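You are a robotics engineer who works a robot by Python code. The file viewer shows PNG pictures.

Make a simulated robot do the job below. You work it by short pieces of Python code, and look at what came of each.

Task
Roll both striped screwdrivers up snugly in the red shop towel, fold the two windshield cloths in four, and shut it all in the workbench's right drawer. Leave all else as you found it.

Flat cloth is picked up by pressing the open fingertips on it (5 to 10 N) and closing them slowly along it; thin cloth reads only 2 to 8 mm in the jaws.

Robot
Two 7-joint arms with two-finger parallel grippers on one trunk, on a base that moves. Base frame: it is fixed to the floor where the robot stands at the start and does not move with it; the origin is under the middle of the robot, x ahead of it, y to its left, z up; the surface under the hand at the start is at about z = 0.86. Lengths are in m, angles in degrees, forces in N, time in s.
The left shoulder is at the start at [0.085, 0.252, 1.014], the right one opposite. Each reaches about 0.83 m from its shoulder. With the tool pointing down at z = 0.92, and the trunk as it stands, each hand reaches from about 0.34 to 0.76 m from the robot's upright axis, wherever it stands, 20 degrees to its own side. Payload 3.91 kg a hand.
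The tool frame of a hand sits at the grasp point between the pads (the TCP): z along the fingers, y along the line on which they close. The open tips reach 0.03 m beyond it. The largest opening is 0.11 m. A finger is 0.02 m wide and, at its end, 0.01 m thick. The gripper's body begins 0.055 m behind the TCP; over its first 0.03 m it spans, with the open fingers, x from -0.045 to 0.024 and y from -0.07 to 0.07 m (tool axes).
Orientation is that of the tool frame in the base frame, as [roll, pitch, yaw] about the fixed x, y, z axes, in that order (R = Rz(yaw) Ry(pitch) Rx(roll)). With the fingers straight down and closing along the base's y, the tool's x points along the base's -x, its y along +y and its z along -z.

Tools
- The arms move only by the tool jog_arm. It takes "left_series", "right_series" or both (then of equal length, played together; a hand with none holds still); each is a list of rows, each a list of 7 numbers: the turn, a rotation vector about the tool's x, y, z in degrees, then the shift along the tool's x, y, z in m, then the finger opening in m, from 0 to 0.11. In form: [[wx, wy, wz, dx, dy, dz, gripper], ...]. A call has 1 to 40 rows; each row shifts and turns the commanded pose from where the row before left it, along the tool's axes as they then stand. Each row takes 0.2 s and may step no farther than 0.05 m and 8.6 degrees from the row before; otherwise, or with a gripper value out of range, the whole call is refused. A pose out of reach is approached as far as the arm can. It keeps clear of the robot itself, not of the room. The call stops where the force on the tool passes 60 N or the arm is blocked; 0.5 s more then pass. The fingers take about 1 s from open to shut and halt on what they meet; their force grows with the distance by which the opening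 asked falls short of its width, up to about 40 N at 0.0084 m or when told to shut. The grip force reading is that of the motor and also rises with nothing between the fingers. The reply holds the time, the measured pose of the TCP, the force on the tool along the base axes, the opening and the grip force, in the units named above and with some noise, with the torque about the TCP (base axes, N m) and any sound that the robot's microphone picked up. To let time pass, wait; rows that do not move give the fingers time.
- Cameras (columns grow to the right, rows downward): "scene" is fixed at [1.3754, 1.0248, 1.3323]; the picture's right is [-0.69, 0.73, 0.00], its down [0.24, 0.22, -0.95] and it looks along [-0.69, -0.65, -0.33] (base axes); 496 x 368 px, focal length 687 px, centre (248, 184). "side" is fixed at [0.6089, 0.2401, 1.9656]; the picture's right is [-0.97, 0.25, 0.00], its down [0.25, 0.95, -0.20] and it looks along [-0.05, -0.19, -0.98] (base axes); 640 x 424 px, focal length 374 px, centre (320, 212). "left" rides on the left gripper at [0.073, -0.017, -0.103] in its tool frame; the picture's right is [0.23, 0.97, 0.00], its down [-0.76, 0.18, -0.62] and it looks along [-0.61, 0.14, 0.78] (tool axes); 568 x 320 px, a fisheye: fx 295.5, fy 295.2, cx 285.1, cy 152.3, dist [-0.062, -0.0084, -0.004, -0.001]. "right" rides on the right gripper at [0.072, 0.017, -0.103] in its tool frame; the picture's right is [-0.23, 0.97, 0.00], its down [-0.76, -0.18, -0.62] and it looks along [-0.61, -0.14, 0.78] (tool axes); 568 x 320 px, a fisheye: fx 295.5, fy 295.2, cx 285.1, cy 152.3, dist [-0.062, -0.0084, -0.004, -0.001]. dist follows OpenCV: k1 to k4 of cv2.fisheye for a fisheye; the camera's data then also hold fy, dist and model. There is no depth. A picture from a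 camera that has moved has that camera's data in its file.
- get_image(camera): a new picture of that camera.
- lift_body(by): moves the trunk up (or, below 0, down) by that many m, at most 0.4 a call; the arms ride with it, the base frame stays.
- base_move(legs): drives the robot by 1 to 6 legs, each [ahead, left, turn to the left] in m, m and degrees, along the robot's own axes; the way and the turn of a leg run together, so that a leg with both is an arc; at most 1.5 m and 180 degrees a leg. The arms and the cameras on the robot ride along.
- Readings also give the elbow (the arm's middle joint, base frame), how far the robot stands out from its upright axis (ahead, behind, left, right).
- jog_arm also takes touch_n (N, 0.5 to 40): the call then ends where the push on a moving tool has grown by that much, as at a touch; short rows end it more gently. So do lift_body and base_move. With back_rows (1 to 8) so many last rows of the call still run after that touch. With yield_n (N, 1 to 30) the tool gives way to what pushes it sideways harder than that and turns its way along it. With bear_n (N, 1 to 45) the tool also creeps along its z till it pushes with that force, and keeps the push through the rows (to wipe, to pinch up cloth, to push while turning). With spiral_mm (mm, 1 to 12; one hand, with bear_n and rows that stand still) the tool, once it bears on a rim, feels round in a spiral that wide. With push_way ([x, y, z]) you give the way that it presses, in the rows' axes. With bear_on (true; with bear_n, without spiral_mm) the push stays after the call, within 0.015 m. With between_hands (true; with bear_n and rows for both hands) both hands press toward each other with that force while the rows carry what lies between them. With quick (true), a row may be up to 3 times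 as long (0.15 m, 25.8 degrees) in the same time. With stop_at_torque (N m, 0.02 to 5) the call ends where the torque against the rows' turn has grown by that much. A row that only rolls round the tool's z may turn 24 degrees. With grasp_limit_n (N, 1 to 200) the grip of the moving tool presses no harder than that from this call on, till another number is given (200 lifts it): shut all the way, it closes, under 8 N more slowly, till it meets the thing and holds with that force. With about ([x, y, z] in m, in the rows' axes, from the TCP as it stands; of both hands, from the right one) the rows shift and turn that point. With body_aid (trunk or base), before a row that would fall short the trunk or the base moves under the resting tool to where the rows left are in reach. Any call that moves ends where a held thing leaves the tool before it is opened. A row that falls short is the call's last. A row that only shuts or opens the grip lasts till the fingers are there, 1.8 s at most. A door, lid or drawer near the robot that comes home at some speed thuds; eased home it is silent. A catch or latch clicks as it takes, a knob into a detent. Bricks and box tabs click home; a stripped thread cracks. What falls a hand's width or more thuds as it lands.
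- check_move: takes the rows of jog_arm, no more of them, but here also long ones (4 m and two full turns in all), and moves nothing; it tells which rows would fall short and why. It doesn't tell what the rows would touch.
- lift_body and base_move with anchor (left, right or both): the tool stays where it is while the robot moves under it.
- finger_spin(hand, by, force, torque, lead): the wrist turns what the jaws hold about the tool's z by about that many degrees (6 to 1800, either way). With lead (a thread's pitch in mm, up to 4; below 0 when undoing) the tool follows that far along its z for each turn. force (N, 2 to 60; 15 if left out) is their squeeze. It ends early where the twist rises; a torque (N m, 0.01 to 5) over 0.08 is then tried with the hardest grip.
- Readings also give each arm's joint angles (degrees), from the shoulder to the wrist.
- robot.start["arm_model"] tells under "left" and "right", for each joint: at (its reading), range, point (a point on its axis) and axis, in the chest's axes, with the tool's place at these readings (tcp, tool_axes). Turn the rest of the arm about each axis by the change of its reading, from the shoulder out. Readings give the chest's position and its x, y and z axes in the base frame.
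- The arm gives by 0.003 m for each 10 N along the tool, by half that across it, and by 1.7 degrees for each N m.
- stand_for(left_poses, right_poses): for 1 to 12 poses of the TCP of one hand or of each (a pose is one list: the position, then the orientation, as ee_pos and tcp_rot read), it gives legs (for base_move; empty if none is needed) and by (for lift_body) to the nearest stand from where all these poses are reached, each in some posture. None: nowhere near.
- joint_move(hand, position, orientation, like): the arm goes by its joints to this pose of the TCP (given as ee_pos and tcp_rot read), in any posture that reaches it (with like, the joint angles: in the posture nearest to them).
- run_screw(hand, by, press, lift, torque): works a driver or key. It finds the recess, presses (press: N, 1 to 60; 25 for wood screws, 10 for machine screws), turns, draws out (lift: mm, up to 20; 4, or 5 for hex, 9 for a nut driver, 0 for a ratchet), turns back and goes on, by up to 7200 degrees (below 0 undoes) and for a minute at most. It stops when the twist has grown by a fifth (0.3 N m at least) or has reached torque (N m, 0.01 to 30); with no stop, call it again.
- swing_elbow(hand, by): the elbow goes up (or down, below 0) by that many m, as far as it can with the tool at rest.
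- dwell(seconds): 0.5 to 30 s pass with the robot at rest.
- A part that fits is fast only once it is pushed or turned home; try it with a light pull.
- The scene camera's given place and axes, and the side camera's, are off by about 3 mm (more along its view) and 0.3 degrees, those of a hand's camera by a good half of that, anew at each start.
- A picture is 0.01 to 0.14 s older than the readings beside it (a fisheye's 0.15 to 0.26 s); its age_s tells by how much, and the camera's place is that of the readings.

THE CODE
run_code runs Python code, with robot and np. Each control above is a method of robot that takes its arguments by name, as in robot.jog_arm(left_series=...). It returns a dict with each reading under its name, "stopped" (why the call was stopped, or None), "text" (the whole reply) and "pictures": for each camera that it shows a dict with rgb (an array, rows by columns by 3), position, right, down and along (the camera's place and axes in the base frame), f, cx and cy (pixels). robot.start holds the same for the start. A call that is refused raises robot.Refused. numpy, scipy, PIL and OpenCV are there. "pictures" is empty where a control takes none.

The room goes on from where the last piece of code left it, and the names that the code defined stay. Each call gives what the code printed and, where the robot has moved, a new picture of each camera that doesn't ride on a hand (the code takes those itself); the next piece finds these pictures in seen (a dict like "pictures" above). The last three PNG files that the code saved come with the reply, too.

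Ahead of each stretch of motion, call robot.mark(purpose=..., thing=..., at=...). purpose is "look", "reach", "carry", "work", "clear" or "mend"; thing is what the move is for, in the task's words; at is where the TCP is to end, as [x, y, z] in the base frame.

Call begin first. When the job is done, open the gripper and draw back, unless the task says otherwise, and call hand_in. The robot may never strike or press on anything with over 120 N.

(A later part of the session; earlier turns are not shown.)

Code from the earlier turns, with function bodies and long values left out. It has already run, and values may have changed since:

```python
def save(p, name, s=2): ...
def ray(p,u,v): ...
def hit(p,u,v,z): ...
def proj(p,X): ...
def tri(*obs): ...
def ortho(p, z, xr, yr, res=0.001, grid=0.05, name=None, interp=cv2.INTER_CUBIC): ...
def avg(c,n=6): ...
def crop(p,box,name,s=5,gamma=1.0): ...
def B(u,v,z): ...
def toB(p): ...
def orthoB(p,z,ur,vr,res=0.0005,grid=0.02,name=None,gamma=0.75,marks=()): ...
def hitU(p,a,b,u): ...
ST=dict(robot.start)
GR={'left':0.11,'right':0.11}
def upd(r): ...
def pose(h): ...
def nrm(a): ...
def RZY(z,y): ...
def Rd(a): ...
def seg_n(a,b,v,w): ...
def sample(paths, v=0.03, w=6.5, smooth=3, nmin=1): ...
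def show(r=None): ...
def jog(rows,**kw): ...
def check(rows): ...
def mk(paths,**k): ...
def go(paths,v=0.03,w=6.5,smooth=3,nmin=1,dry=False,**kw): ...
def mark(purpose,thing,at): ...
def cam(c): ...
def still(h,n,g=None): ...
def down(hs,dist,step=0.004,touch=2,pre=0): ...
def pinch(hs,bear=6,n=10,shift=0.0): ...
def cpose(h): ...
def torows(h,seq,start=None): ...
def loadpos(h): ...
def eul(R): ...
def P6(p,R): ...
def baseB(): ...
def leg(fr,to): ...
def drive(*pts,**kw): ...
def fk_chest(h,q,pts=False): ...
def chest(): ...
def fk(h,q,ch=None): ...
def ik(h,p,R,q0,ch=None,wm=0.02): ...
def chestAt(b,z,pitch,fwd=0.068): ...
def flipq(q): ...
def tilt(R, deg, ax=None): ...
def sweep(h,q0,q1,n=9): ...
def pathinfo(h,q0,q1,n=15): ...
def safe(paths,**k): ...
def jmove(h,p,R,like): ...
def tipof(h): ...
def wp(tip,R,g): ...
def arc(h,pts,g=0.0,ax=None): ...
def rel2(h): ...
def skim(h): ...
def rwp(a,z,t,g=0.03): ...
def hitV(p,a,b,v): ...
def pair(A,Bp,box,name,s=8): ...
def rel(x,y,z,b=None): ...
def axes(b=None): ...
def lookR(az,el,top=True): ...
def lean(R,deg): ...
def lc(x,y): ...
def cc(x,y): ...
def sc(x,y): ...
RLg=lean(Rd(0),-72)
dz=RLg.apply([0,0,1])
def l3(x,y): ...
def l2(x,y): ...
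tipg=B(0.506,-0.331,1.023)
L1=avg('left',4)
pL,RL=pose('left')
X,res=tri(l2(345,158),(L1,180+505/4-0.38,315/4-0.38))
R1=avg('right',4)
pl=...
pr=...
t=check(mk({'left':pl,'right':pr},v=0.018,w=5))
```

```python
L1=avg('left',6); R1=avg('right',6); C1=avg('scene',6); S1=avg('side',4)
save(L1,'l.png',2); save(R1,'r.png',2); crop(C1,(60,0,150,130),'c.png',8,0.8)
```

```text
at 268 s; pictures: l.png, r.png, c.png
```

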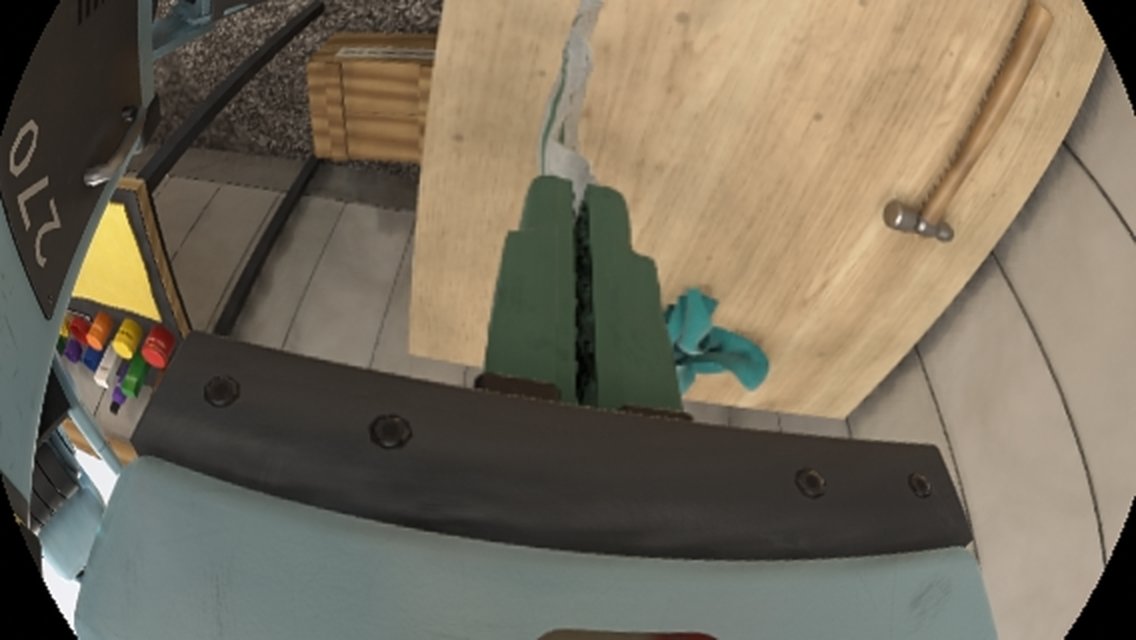

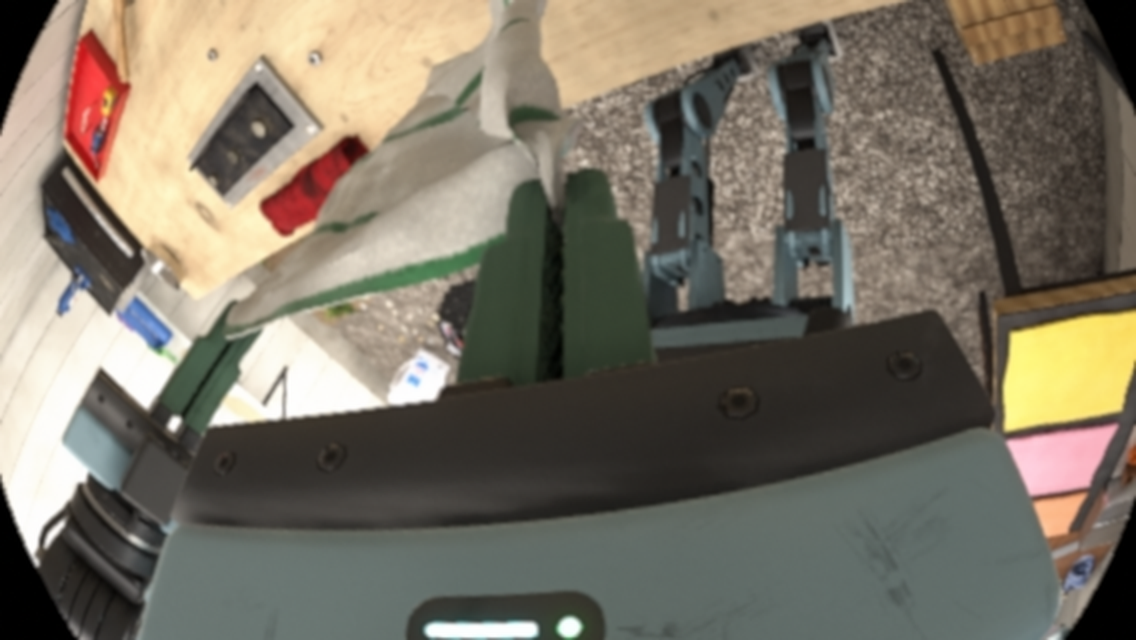

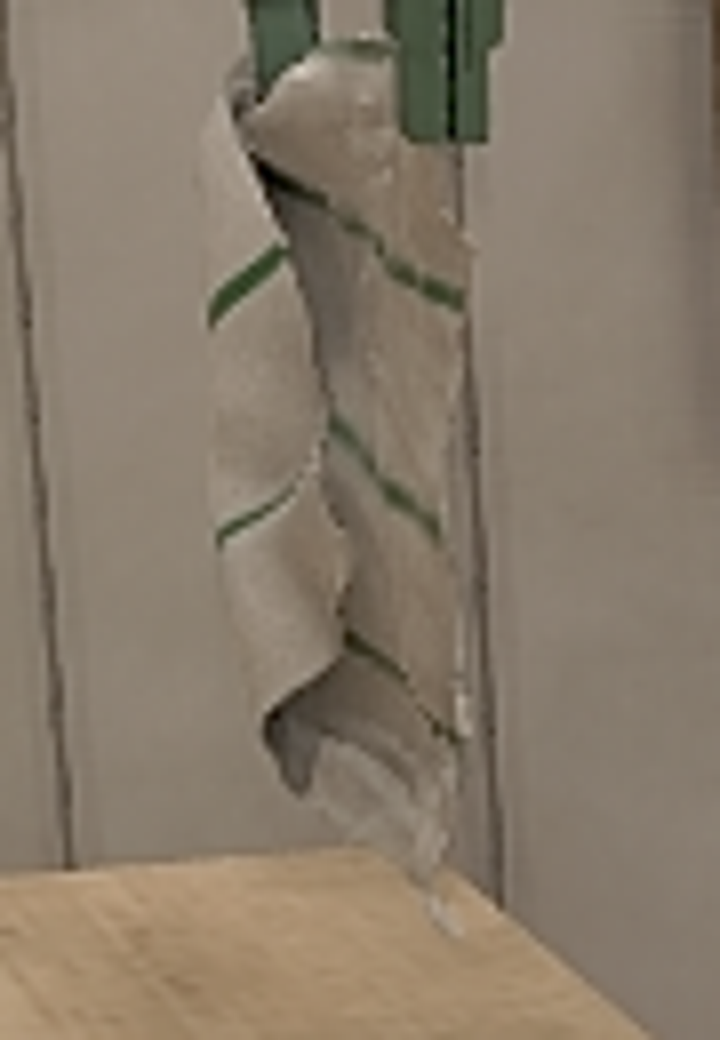

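```python
R1=avg('right',12); crop(R1,(200,0,320,130),'r.png',8)
crop(C1,(80,0,115,40),'c.png',20,0.8)
```

```text
at 268 s; pictures: r.png, c.png
```

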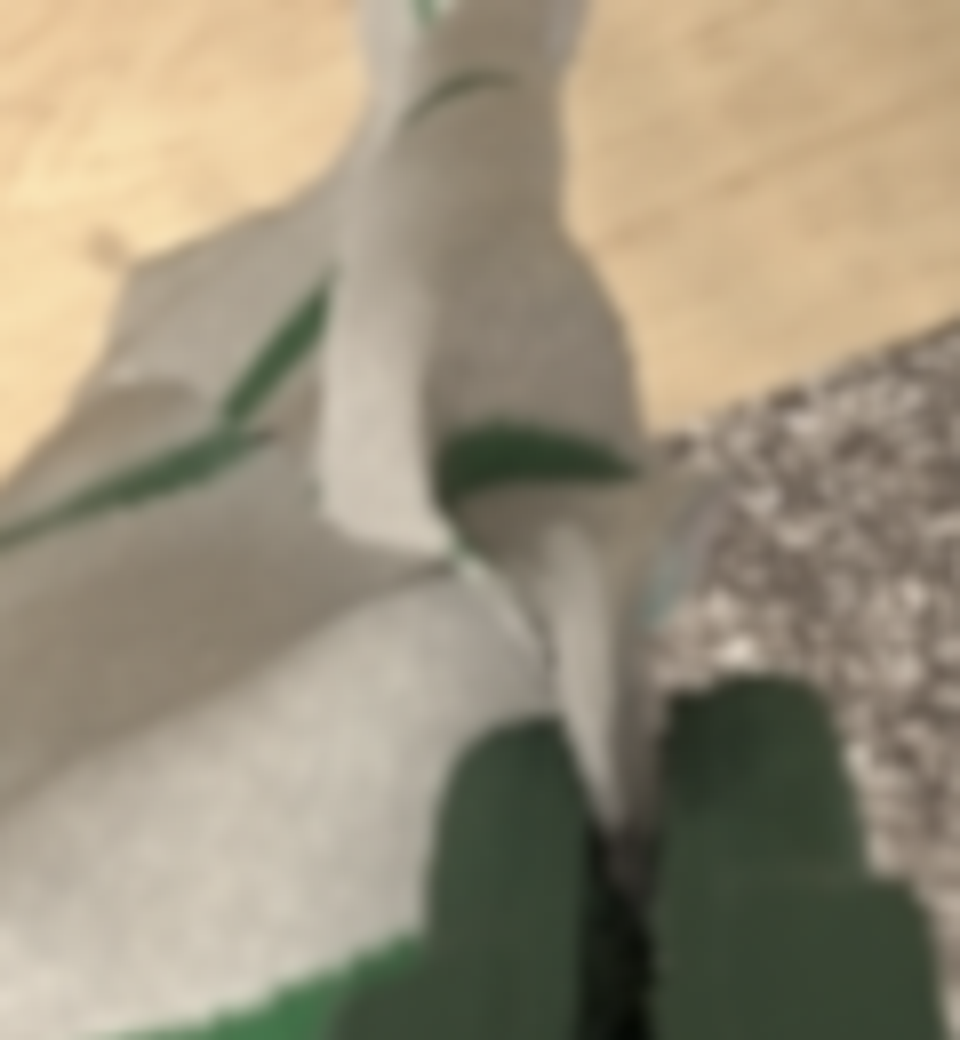

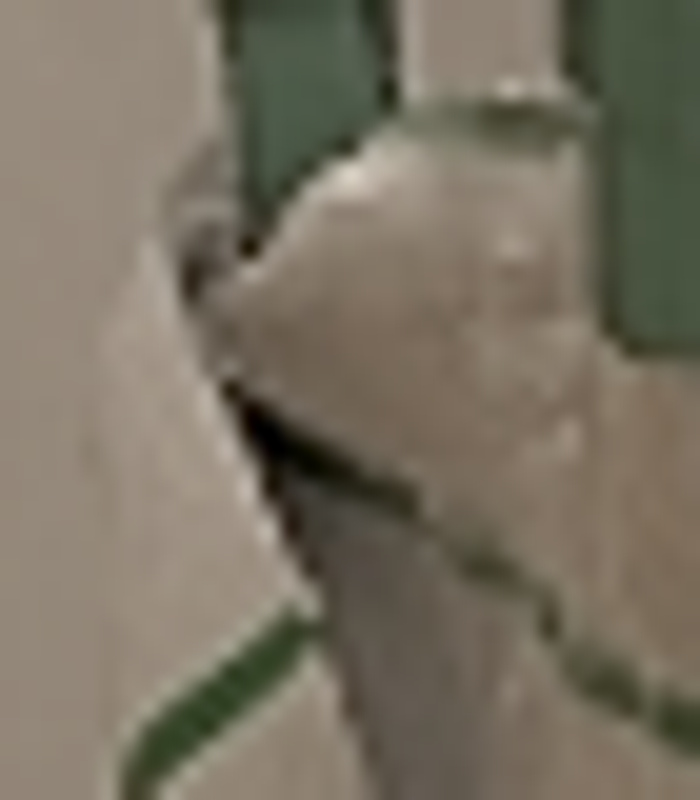

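```python
pr=[wp(B(0.49,-0.413,1.175),lean(Rd(-140),45),0.0),wp(B(0.49,-0.414,1.17),lean(Rd(-178),68),0.0)]
pl=[wp(B(0.49,-0.185,1.175),lean(Rd(0),-8),0.0),wp(B(0.49,-0.184,1.17),lean(Rd(0),-8),0.0)]
r=safe({'left':pl,'right':pr},v=0.018,w=6)
if r:
    R1=avg('right',6); C1=avg('scene',6); save(R1,'r.png',2); crop(C1,(60,0,150,130),'c.png',8,0.8)
```

```text
left B [ 0.4903 -0.1795  1.1999] z [ 0.   -0.14 -0.99] y [1. 0. 0.] F [ 0.  -0.3  0.5] op 0.002 gf 39.6 q [148.5, 22.1, -113.4, 105.2, 130.4, -69.7, -17.5]
right B [ 0.49   -0.4412  1.1816] z [-0.01  0.93 -0.37] y [-1.   -0.02 -0.03] F [-0.1  0.4  1.1] op 0.0026 gf 39.7 q [120.8, 71.8, -104.2, 111.0, -20.8, 56.9, 101.9]
t 272.0 base B [ 0.0922 -0.2047] head -2.8 chest [ 0.1034 -0.2073  1.2321] stopped None
at 275 s; pictures: scene, side, r.png, c.png
```

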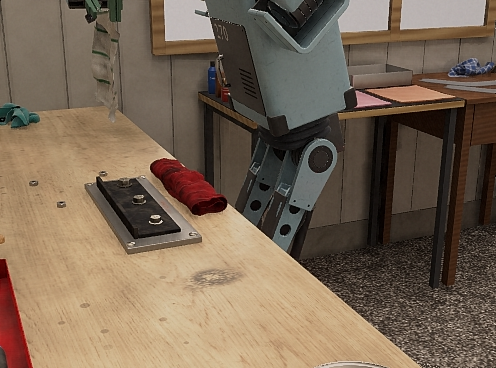

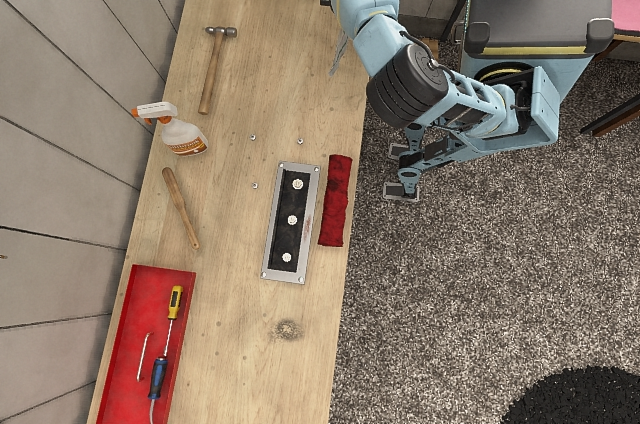

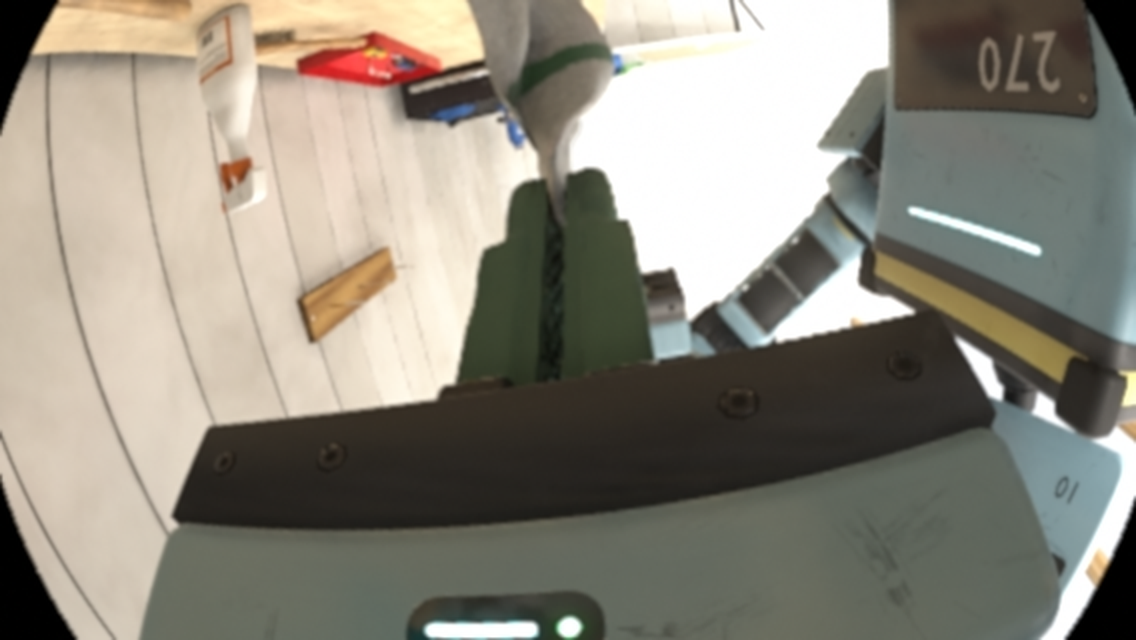

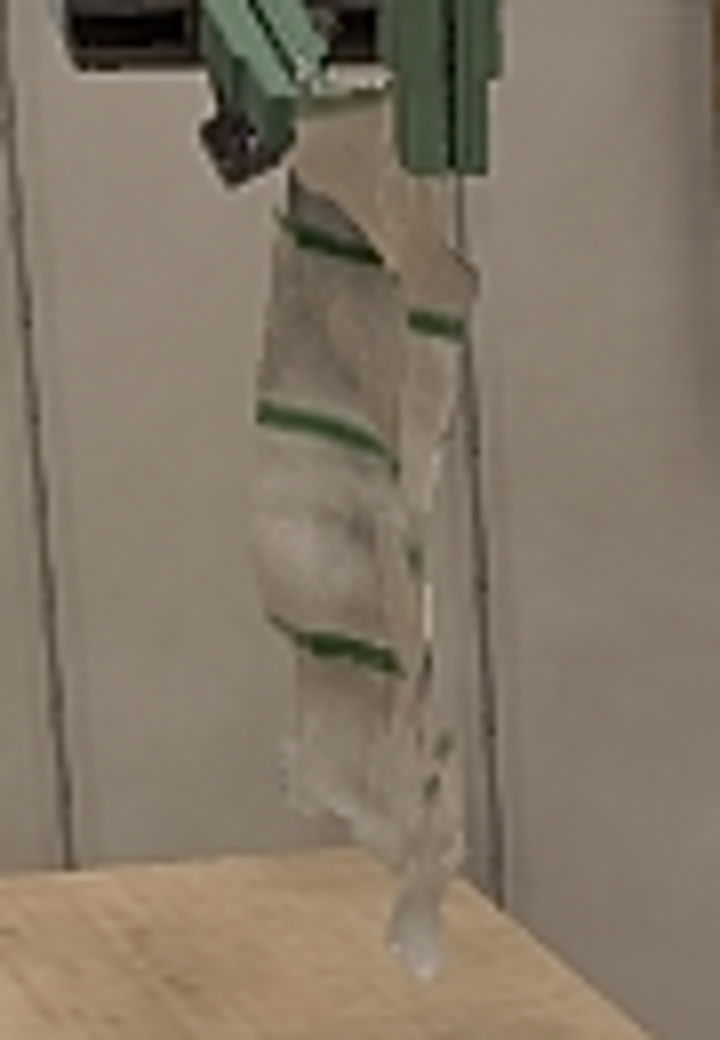

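```python
def both(u,z,RL_,RR_,vl=-0.212,vr=-0.443,g=0.0): return wp(B(u,vl,z),RL_,g),wp(B(u,vr,z),RR_,g)
Rh=lean(Rd(-178),68); Lv=lean(Rd(0),-8)
W=[both(0.435,1.135,Lv,Rh,-0.20,-0.43),both(0.45,1.10,Lv,Rh),both(0.49,1.06,Lv,Rh),both(0.55,1.01,Lv,Rh),both(0.60,0.975,tilt(Lv,5),Rh),both(0.64,0.955,tilt(Lv,8),lean(Rd(-172),62))]
mark('work','white windshield cloth (lay it out)',W[-1][0][0])
r=safe({'left':[w_[0] for w_ in W],'right':[w_[1] for w_ in W]},v=0.013,w=6)
if r:
    L1=avg('left',4); R1=avg('right',4); C1=avg('scene',6); S1=avg('side',6); crop(C1,(20,60,160,170),'c.png',7,0.8)
    orthoB(S1,0.862,(0.38,0.75),(-0.52,-0.1),res=0.0005,grid=0.05,name='s.png',gamma=0.9); save(L1,'l.png',2)
```

```text
left B [ 0.6437 -0.2076  0.9836] z [-0.14 -0.14 -0.98] y [ 0.99 -0.   -0.14] F [-0.2 -0.7  0.3] op 0.002 gf 39.6 q [114.6, 5.3, -120.2, 61.1, 125.7, -68.6, -42.1]
right B [ 0.6404 -0.47    0.9694] z [ 0.    0.88 -0.47] y [-0.99 -0.06 -0.13] F [0.  1.3 1.3] op 0.0026 gf 40.5 q [97.0, 43.3, -107.8, 61.1, -15.6, 66.7, 66.4]
t 281.0 base B [ 0.0922 -0.2047] head -2.8 chest [ 0.1042 -0.2075  1.2309] stopped None
at 281 s; pictures: scene, side, c.png, s.png, l.png
```

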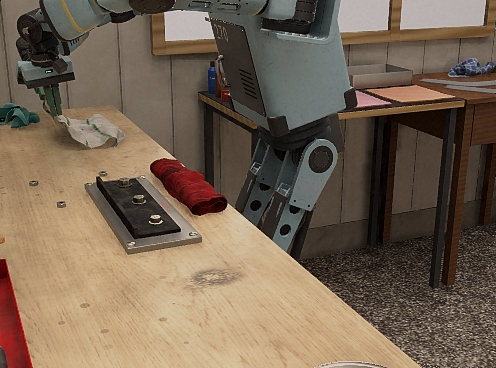

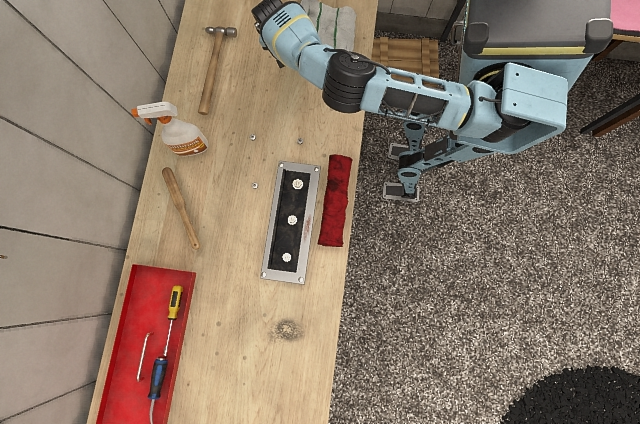

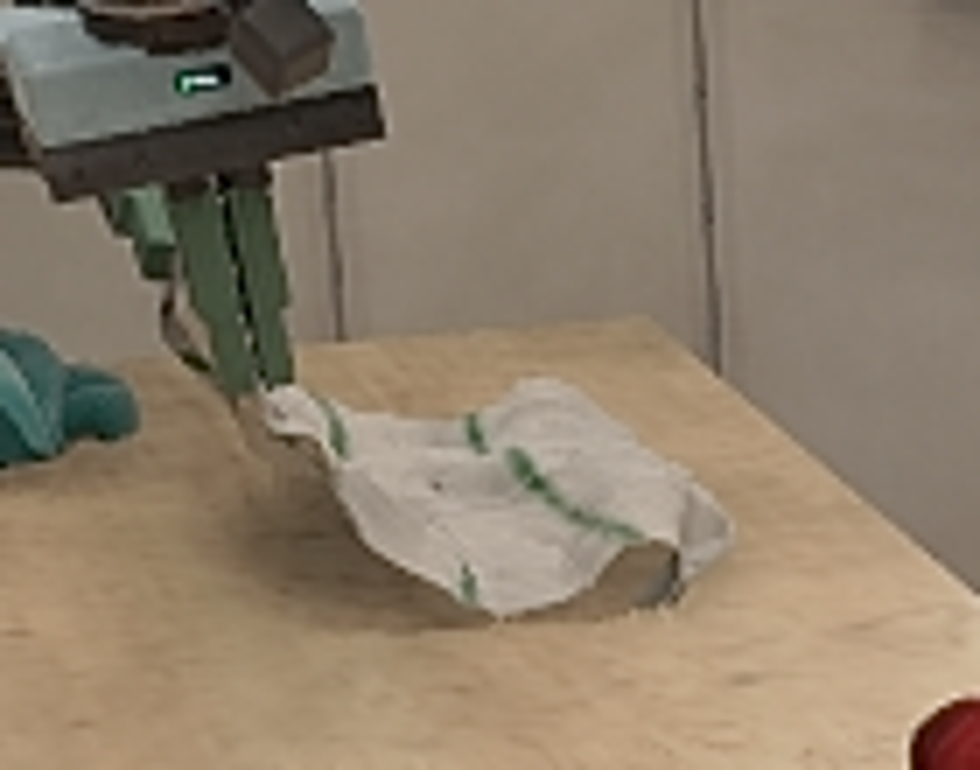

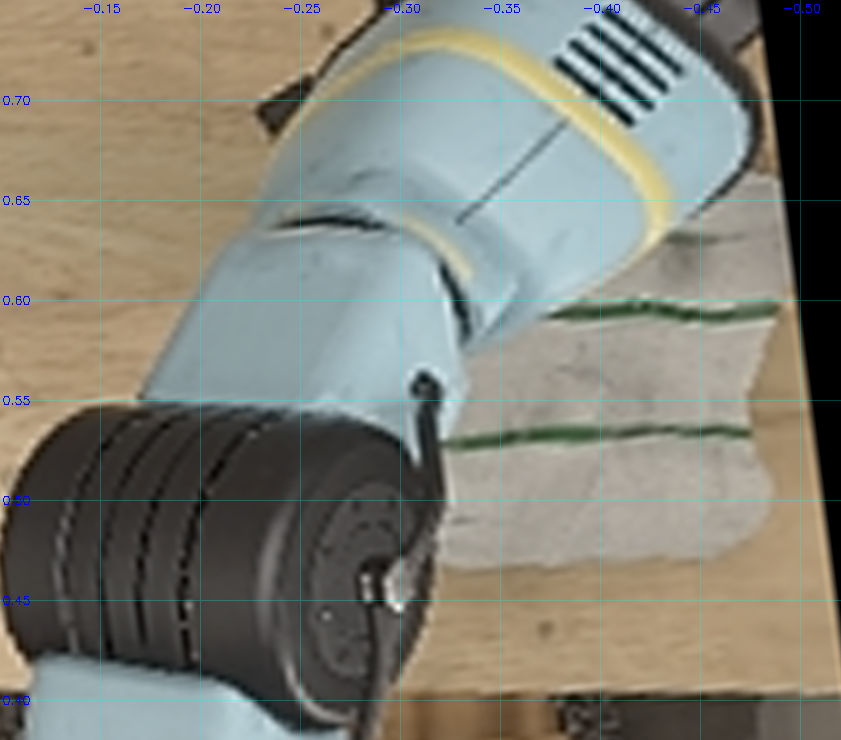

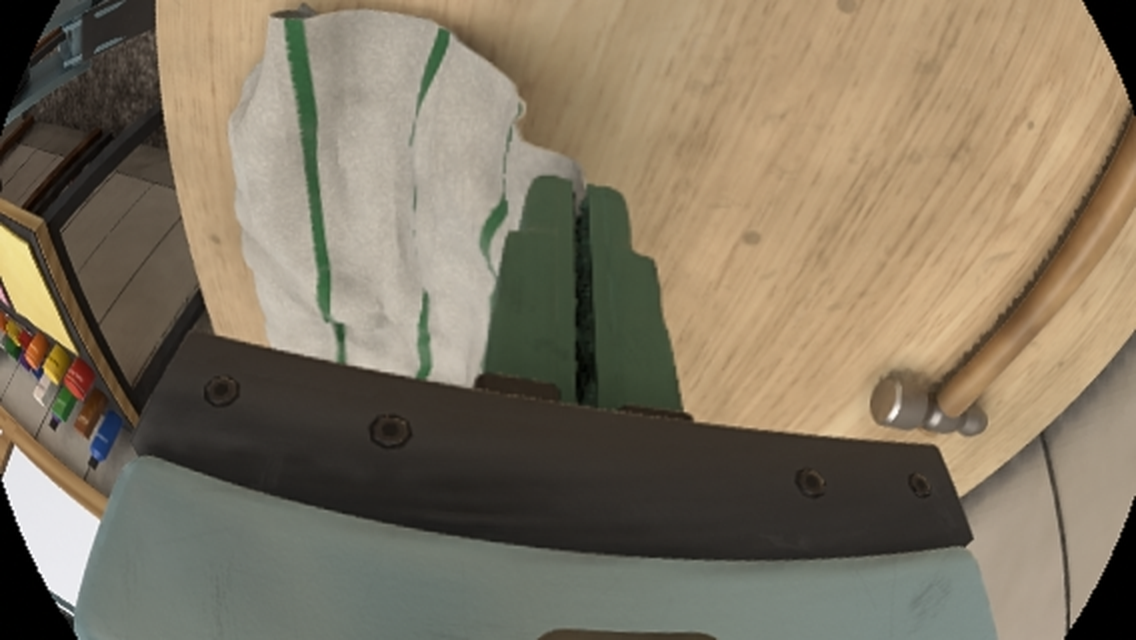

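```python
W=[both(0.57,1.03,Lv,Rh),both(0.47,1.105,Lv,Rh),both(0.385,1.135,tilt(Lv,5),Rh),both(0.36,1.10,tilt(Lv,10),Rh),both(0.365,1.045,tilt(Lv,10),Rh)]
go({'left':[w_[0] for w_ in W],'right':[w_[1] for w_ in W]},v=0.02,w=6,dry=True)
crop(R1,(100,0,468,200),'r.png',3); crop(L1,(100,0,300,190),'l.png',5)
print(ST['stands out'])
# chest front
for px in [(300,133),(268,116)]: print(px,hitV(C1,*px,-0.205+0.12))
```

```text
23 rows; every row is in reach
[0.63, 0.28, 0.34, 0.53]
(300, 133) [ 0.0267 -0.085   0.8654]
(268, 116) [ 0.122 -0.085  0.921]
at 281 s; pictures: scene, side, r.png, l.png
```

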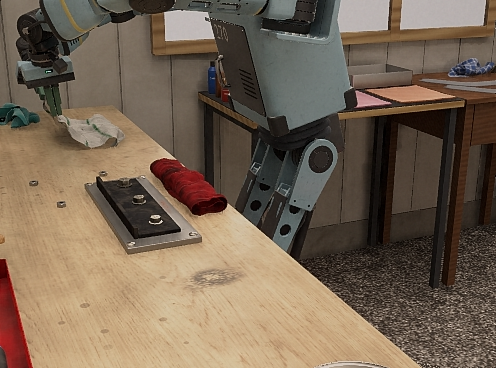

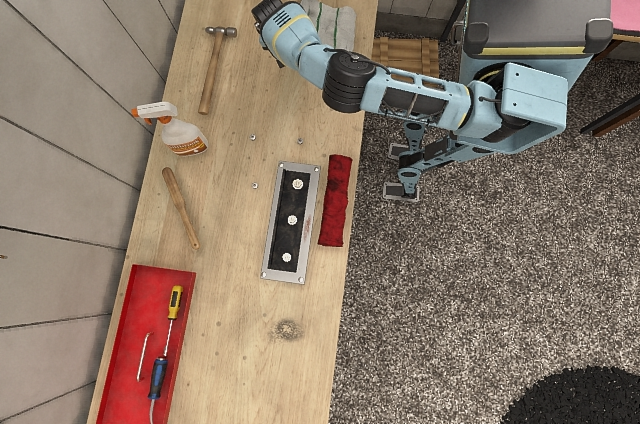

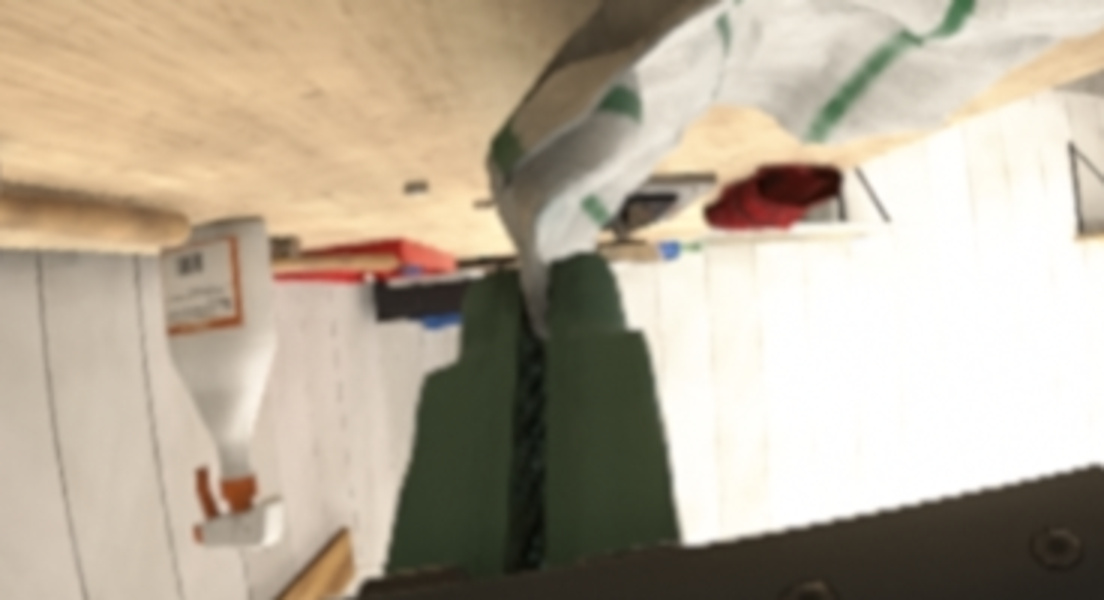

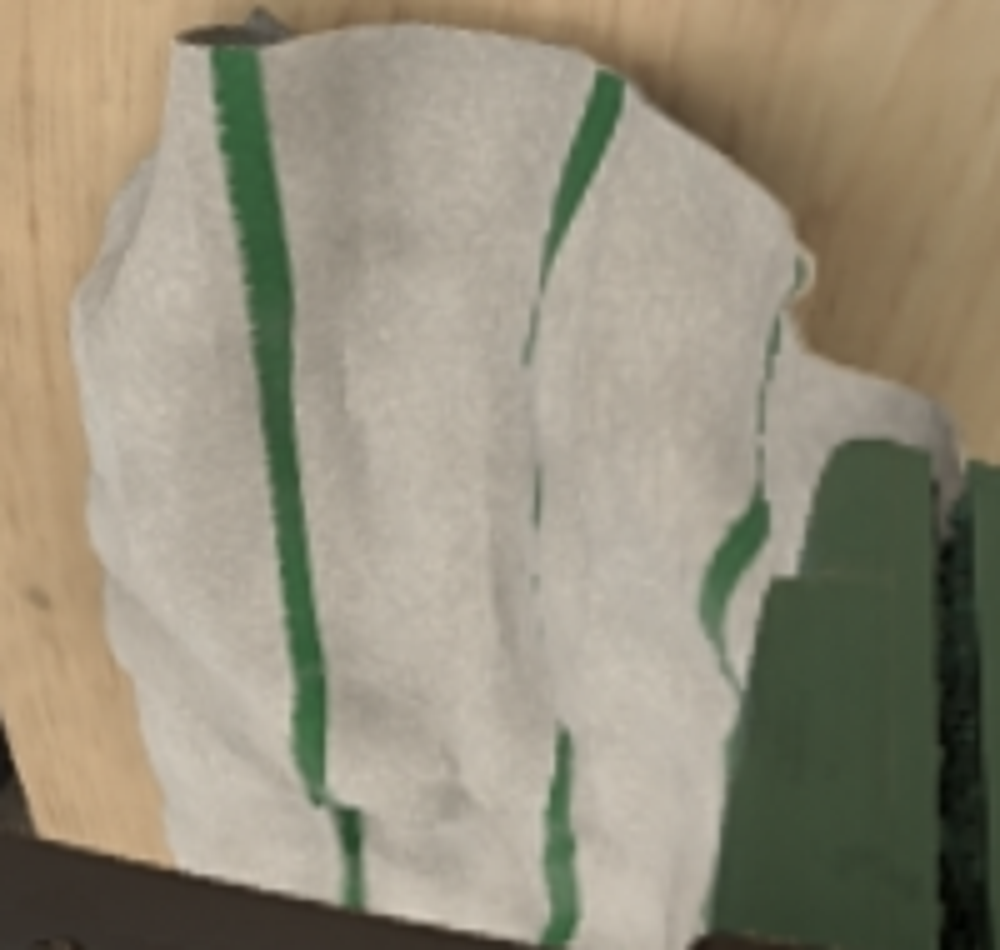

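```python
Rh2=lean(Rd(-180),58)
W=[both(0.57,1.03,Lv,Rh),both(0.47,1.11,Lv,Rh),both(0.385,1.135,tilt(Lv,5),Rh),both(0.36,1.10,tilt(Lv,10),Rh),both(0.365,1.04,tilt(Lv,10),Rh),
   both(0.42,0.985,tilt(Lv,15),Rh2),both(0.50,0.945,tilt(Lv,18),Rh2),both(0.57,0.932,tilt(Lv,15),Rh2),both(0.632,0.93,tilt(Lv,10),Rh2)]
mark('mend','white windshield cloth (corner curled under; draw it over the bench edge)',W[-1][0][0])
r=safe({'left':[w_[0] for w_ in W],'right':[w_[1] for w_ in W]},v=[0.024,0.024,0.022,0.018,0.018,0.018,0.016,0.015,0.015],w=6)
if r:
    L1=avg('left',4); R1=avg('right',4); C1=avg('scene',6); S1=avg('side',6); crop(C1,(20,60,160,170),'c.png',7,0.8)
    orthoB(S1,0.862,(0.38,0.75),(-0.52,-0.1),res=0.0005,grid=0.05,name='s.png',gamma=0.9); save(L1,'l.png',2)
```

```text
left B [ 0.6369 -0.2088  0.9593] z [-0.17 -0.13 -0.98] y [ 0.98  0.   -0.18] F [-0.1 -0.6  0.3] op 0.002 gf 40.2 q [113.0, 4.0, -122.3, 59.7, 127.7, -68.1, -43.0]
right B [ 0.633  -0.4683  0.9456] z [ 0.    0.85 -0.53] y [-1.  0.  0.] F [0.1 1.1 1.4] op 0.0026 gf 39.6 q [98.1, 43.3, -111.8, 63.4, -16.8, 63.0, 74.3]
t 290.9 base B [ 0.0922 -0.2047] head -2.8 chest [ 0.1048 -0.2074  1.2301] stopped None
at 291 s; pictures: scene, side, c.png, s.png, l.png
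```

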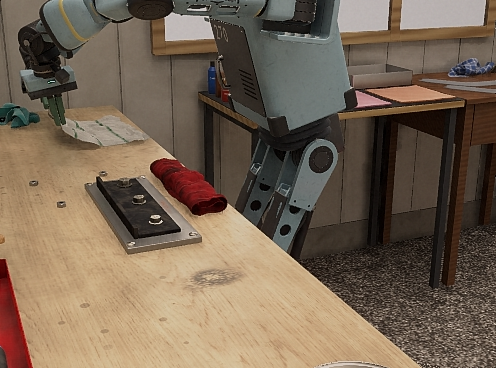

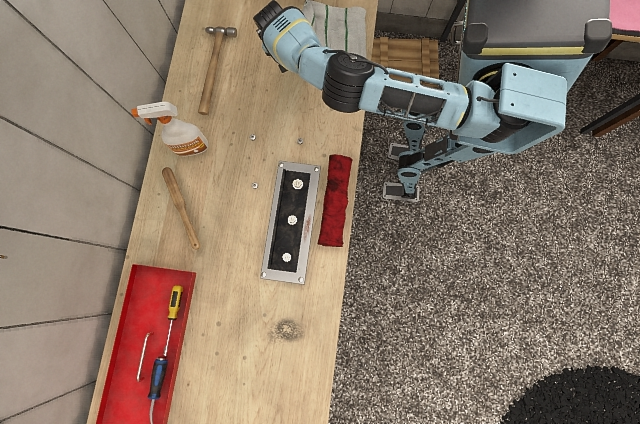

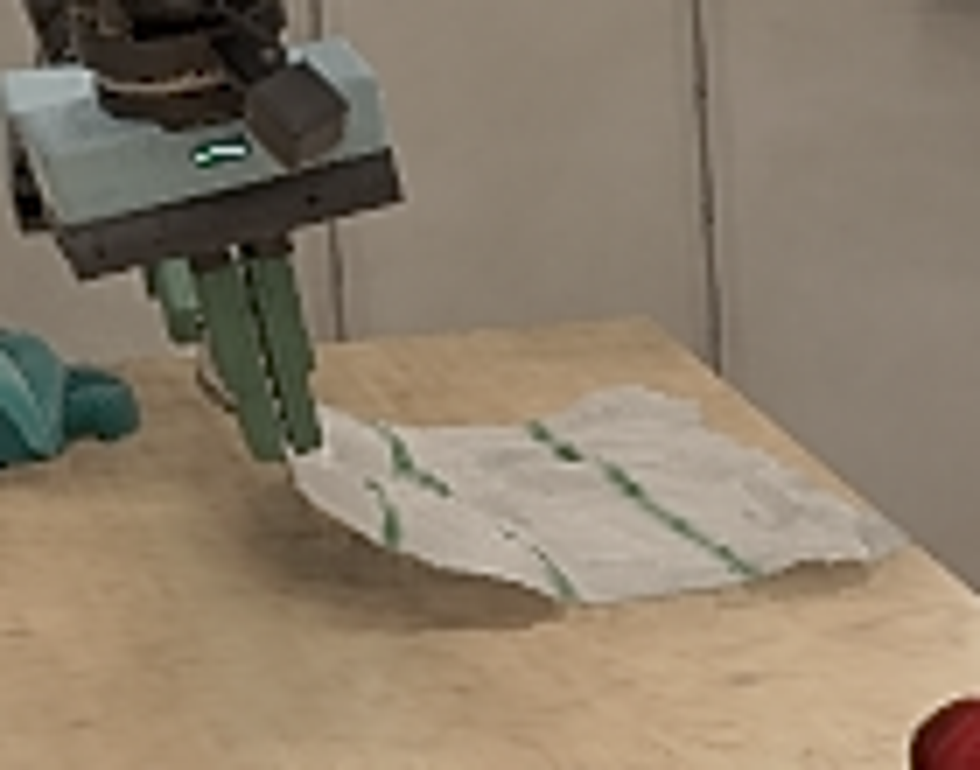

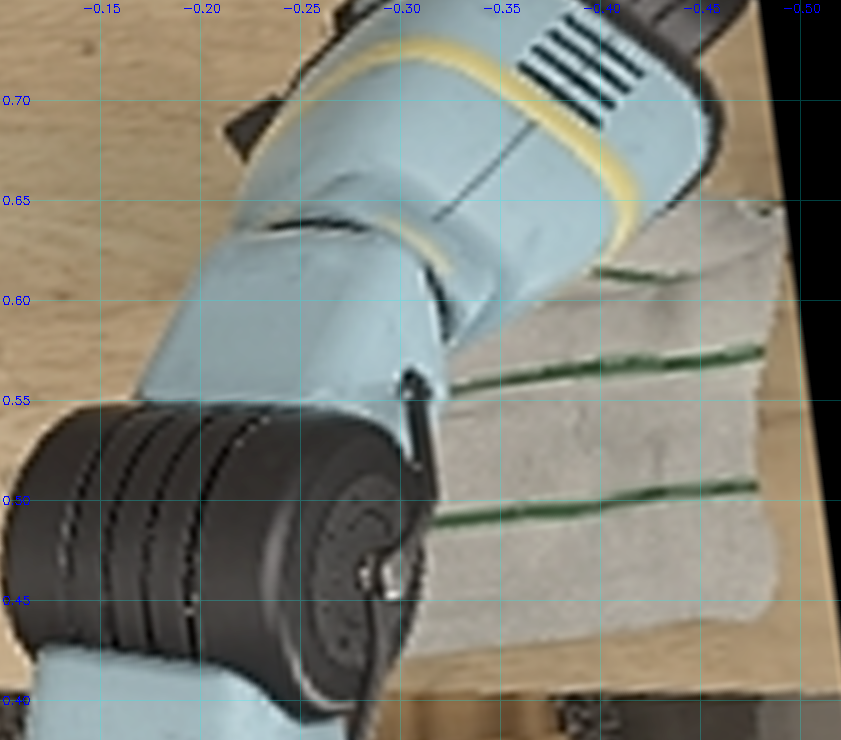

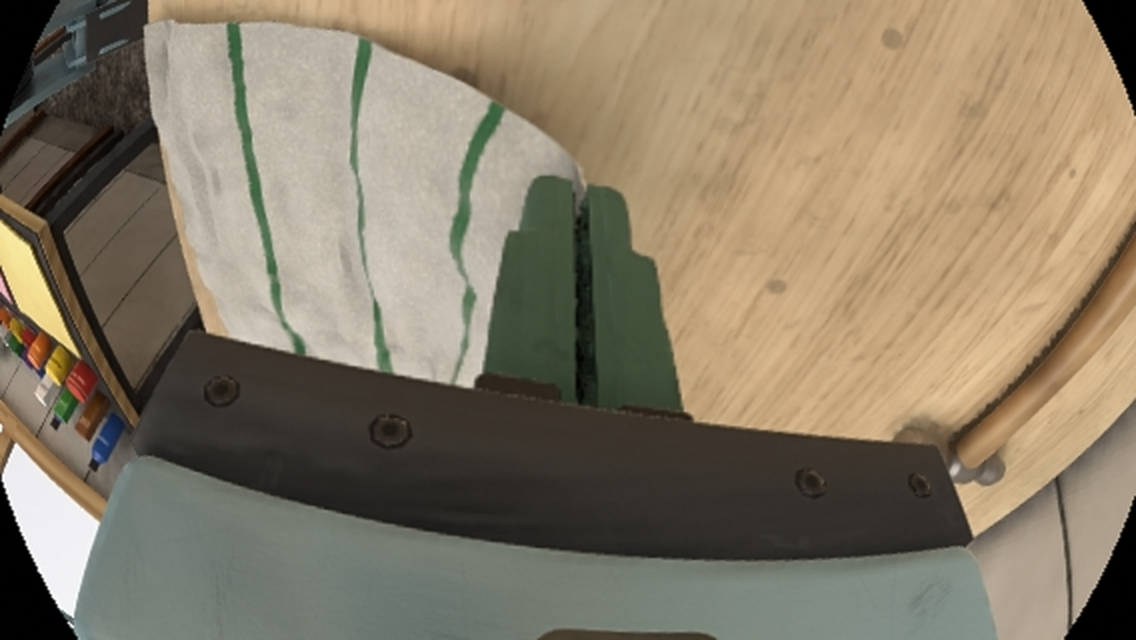

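```python
orthoB(L1,0.863,(0.36,0.70),(-0.46,-0.16),res=0.0004,grid=0.02,name='l.png',gamma=1.0)
print(toB(hit(L1,72.5,11.5,0.863)))
crop(R1,(200,0,568,200),'r.png',3)
```

```text
[ 0.3928 -0.2145  0.863 ]
at 291 s; pictures: l.png, r.png
```

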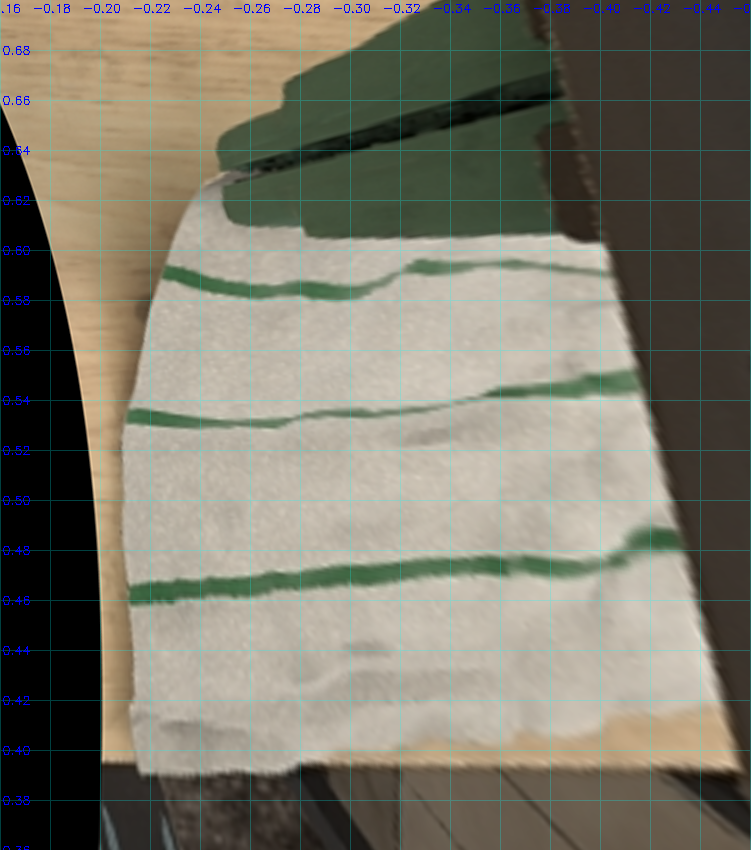

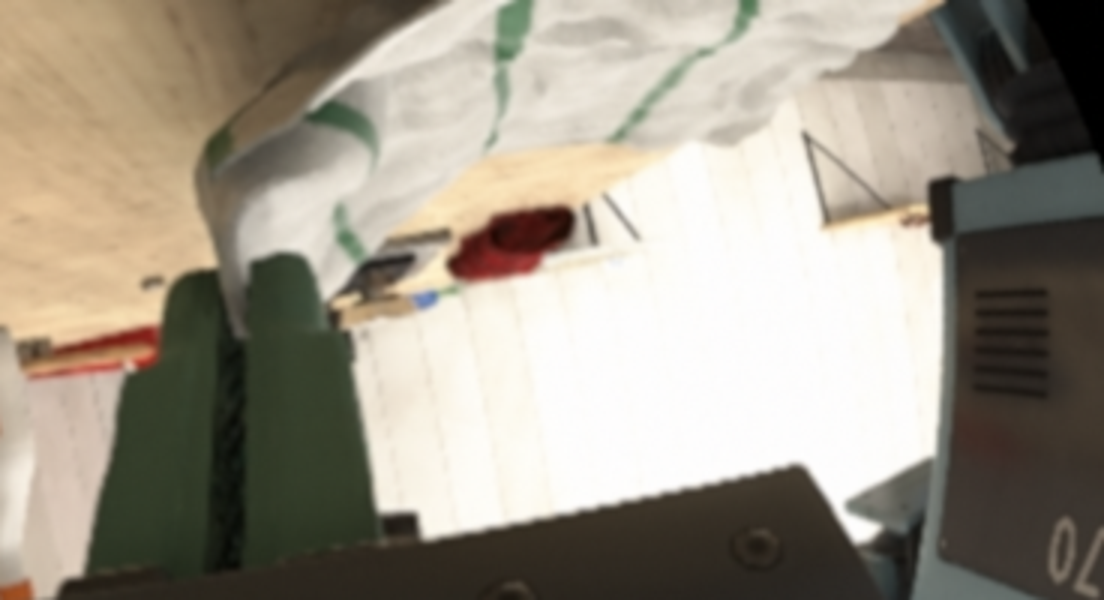

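```python
Lv2=lean(Rd(0),-4)
pl=[wp(B(0.667,-0.216,0.93),tilt(Lv,8),0),wp(B(0.63,-0.22,0.955),Lv2,0),wp(B(0.565,-0.222,0.963),tilt(Lv2,-10),0),wp(B(0.505,-0.222,0.945),tilt(Lv2,-25),0),wp(B(0.466,-0.222,0.905),tilt(Lv2,-35),0)]
pr=[wp(B(0.635,-0.444,0.93),Rh2,0),wp(B(0.615,-0.45,0.95),lean(Rd(-168),52),0),wp(B(0.57,-0.452,0.962),lean(Rd(-145),40),0),wp(B(0.51,-0.452,0.945),lean(Rd(-115),22),0),wp(B(0.468,-0.452,0.905),lean(Rd(-92),8),0)]
mark('work','white windshield cloth (first fold)',B(0.44,-0.222,0.89))
r=safe({'left':pl,'right':pr},v=0.013,w=6)
if r:
    L1=avg('left',4); R1=avg('right',4); C1=avg('scene',6); S1=avg('side',6); crop(C1,(40,60,180,170),'c.png',7,0.8)
    save(L1,'l.png',2); save(R1,'r.png',2)
```

```text
left B [ 0.4494 -0.2198  0.9312] z [ 0.57 -0.07 -0.82] y [0.82 0.   0.57] F [ 0.3 -0.1  0.7] op 0.002 gf 39.9 q [124.8, -6.2, -132.6, 124.4, 49.7, -67.0, 57.5]
right B [ 0.4676 -0.4564  0.9355] z [-0.    0.14 -0.99] y [-0.04 -0.99 -0.14] F [0.4 0.5 0.5] op 0.0026 gf 40.3 q [116.7, 52.8, -123.1, 120.2, -92.1, 58.6, 64.0]
t 296.8 base B [ 0.0922 -0.2047] head -2.8 chest [ 0.1042 -0.2076  1.2307] stopped None
at 297 s; pictures: scene, side, c.png, l.png, r.png
```

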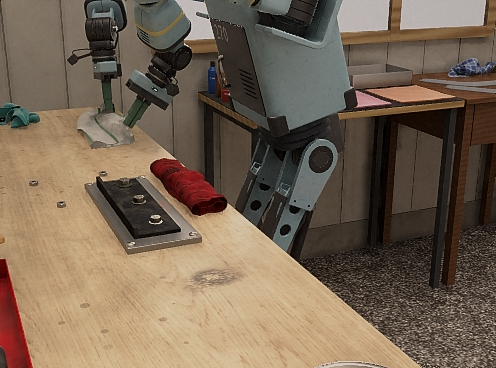

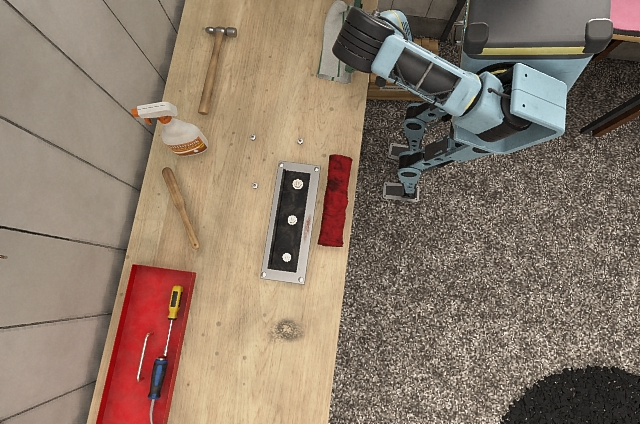

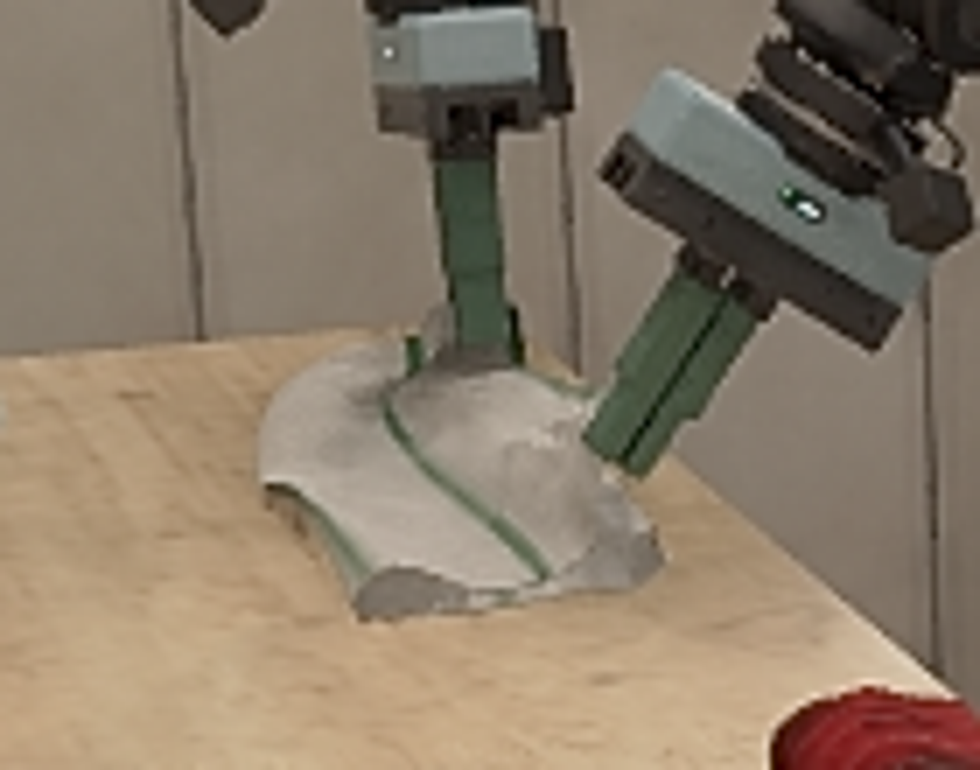

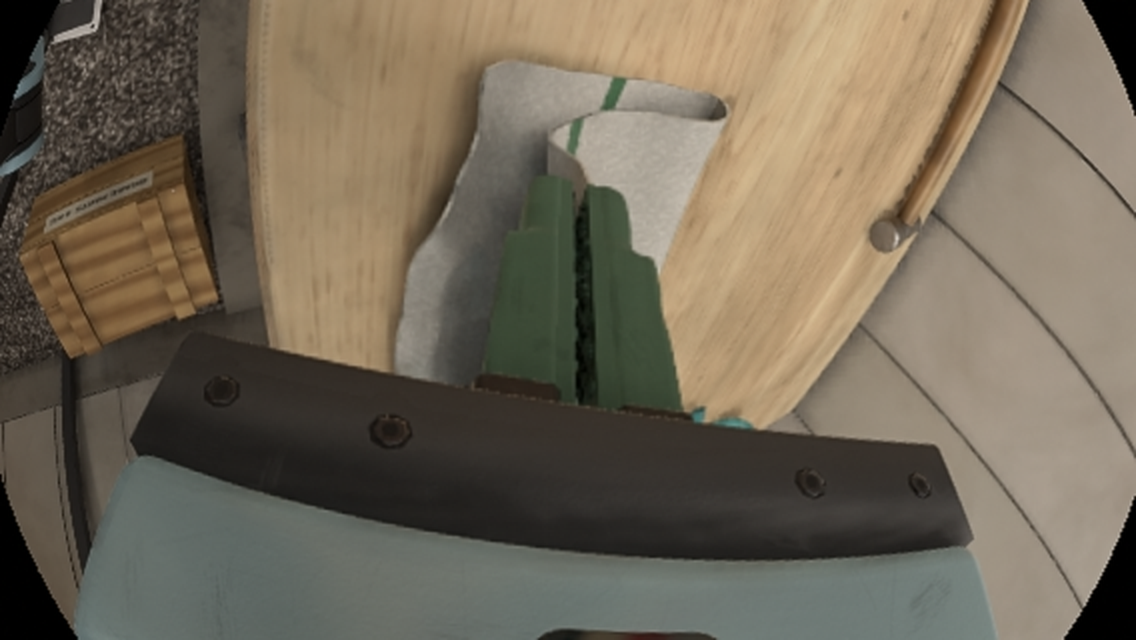

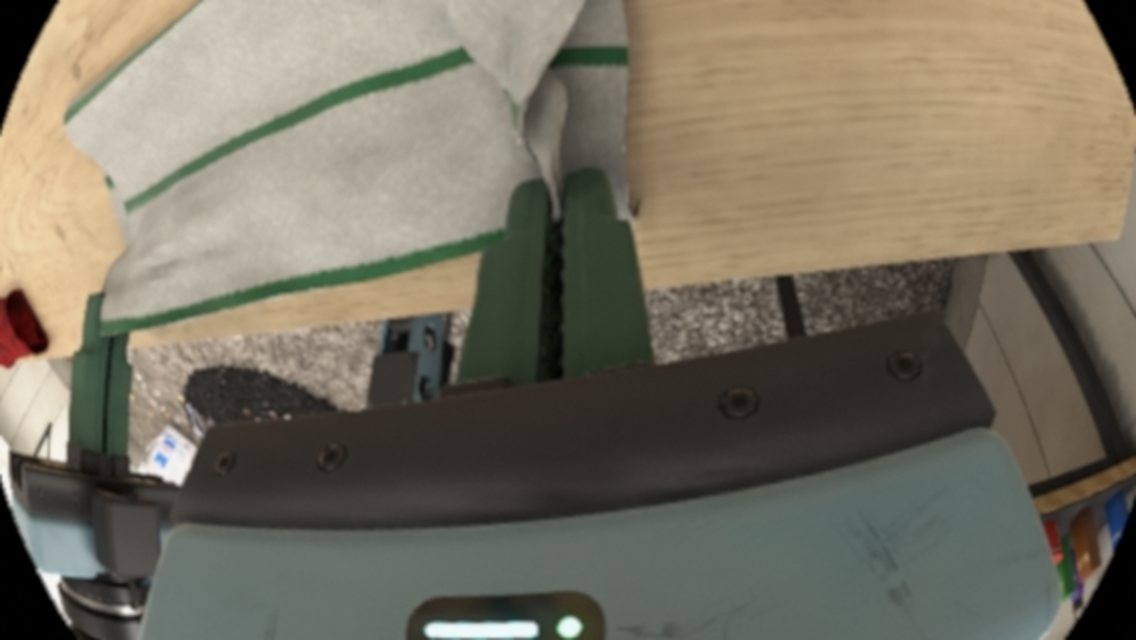

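```python
for z in(0.863,0.872):
    print(z,'BL',toB(hit(L1,244,32,z)),'stripeL',toB(hit(L1,309,39,z)),'BR',toB(hit(R1,318,109,z)),'stripeR',toB(hit(R1,313,28,z)))
print('fold L',toB(hit(L1,362,55,0.87)))
orthoB(L1,0.864,(0.38,0.66),(-0.40,-0.16),res=0.0004,grid=0.02,name='l.png',gamma=1.0)
orthoB(R1,0.866,(0.38,0.58),(-0.54,-0.3),res=0.0004,grid=0.02,name='r.png',gamma=1.0)
orthoB(S1,0.864,(0.38,0.70),(-0.52,-0.1),res=0.0005,grid=0.02,name='s.png',gamma=0.9)
```

```text
0.863 BL [ 0.4597 -0.1992  0.863 ] stripeL [ 0.5102 -0.2049  0.863 ] BR [ 0.4369 -0.4599  0.863 ] stripeR [ 0.4939 -0.4694  0.863 ]
0.872 BL [ 0.4545 -0.1954  0.872 ] stripeL [ 0.5017 -0.2008  0.872 ] BR [ 0.4423 -0.4615  0.872 ] stripeR [ 0.4963 -0.4704  0.872 ]
fold L [ 0.5641 -0.2146  0.87  ]
at 297 s; pictures: l.png, r.png, s.png
```

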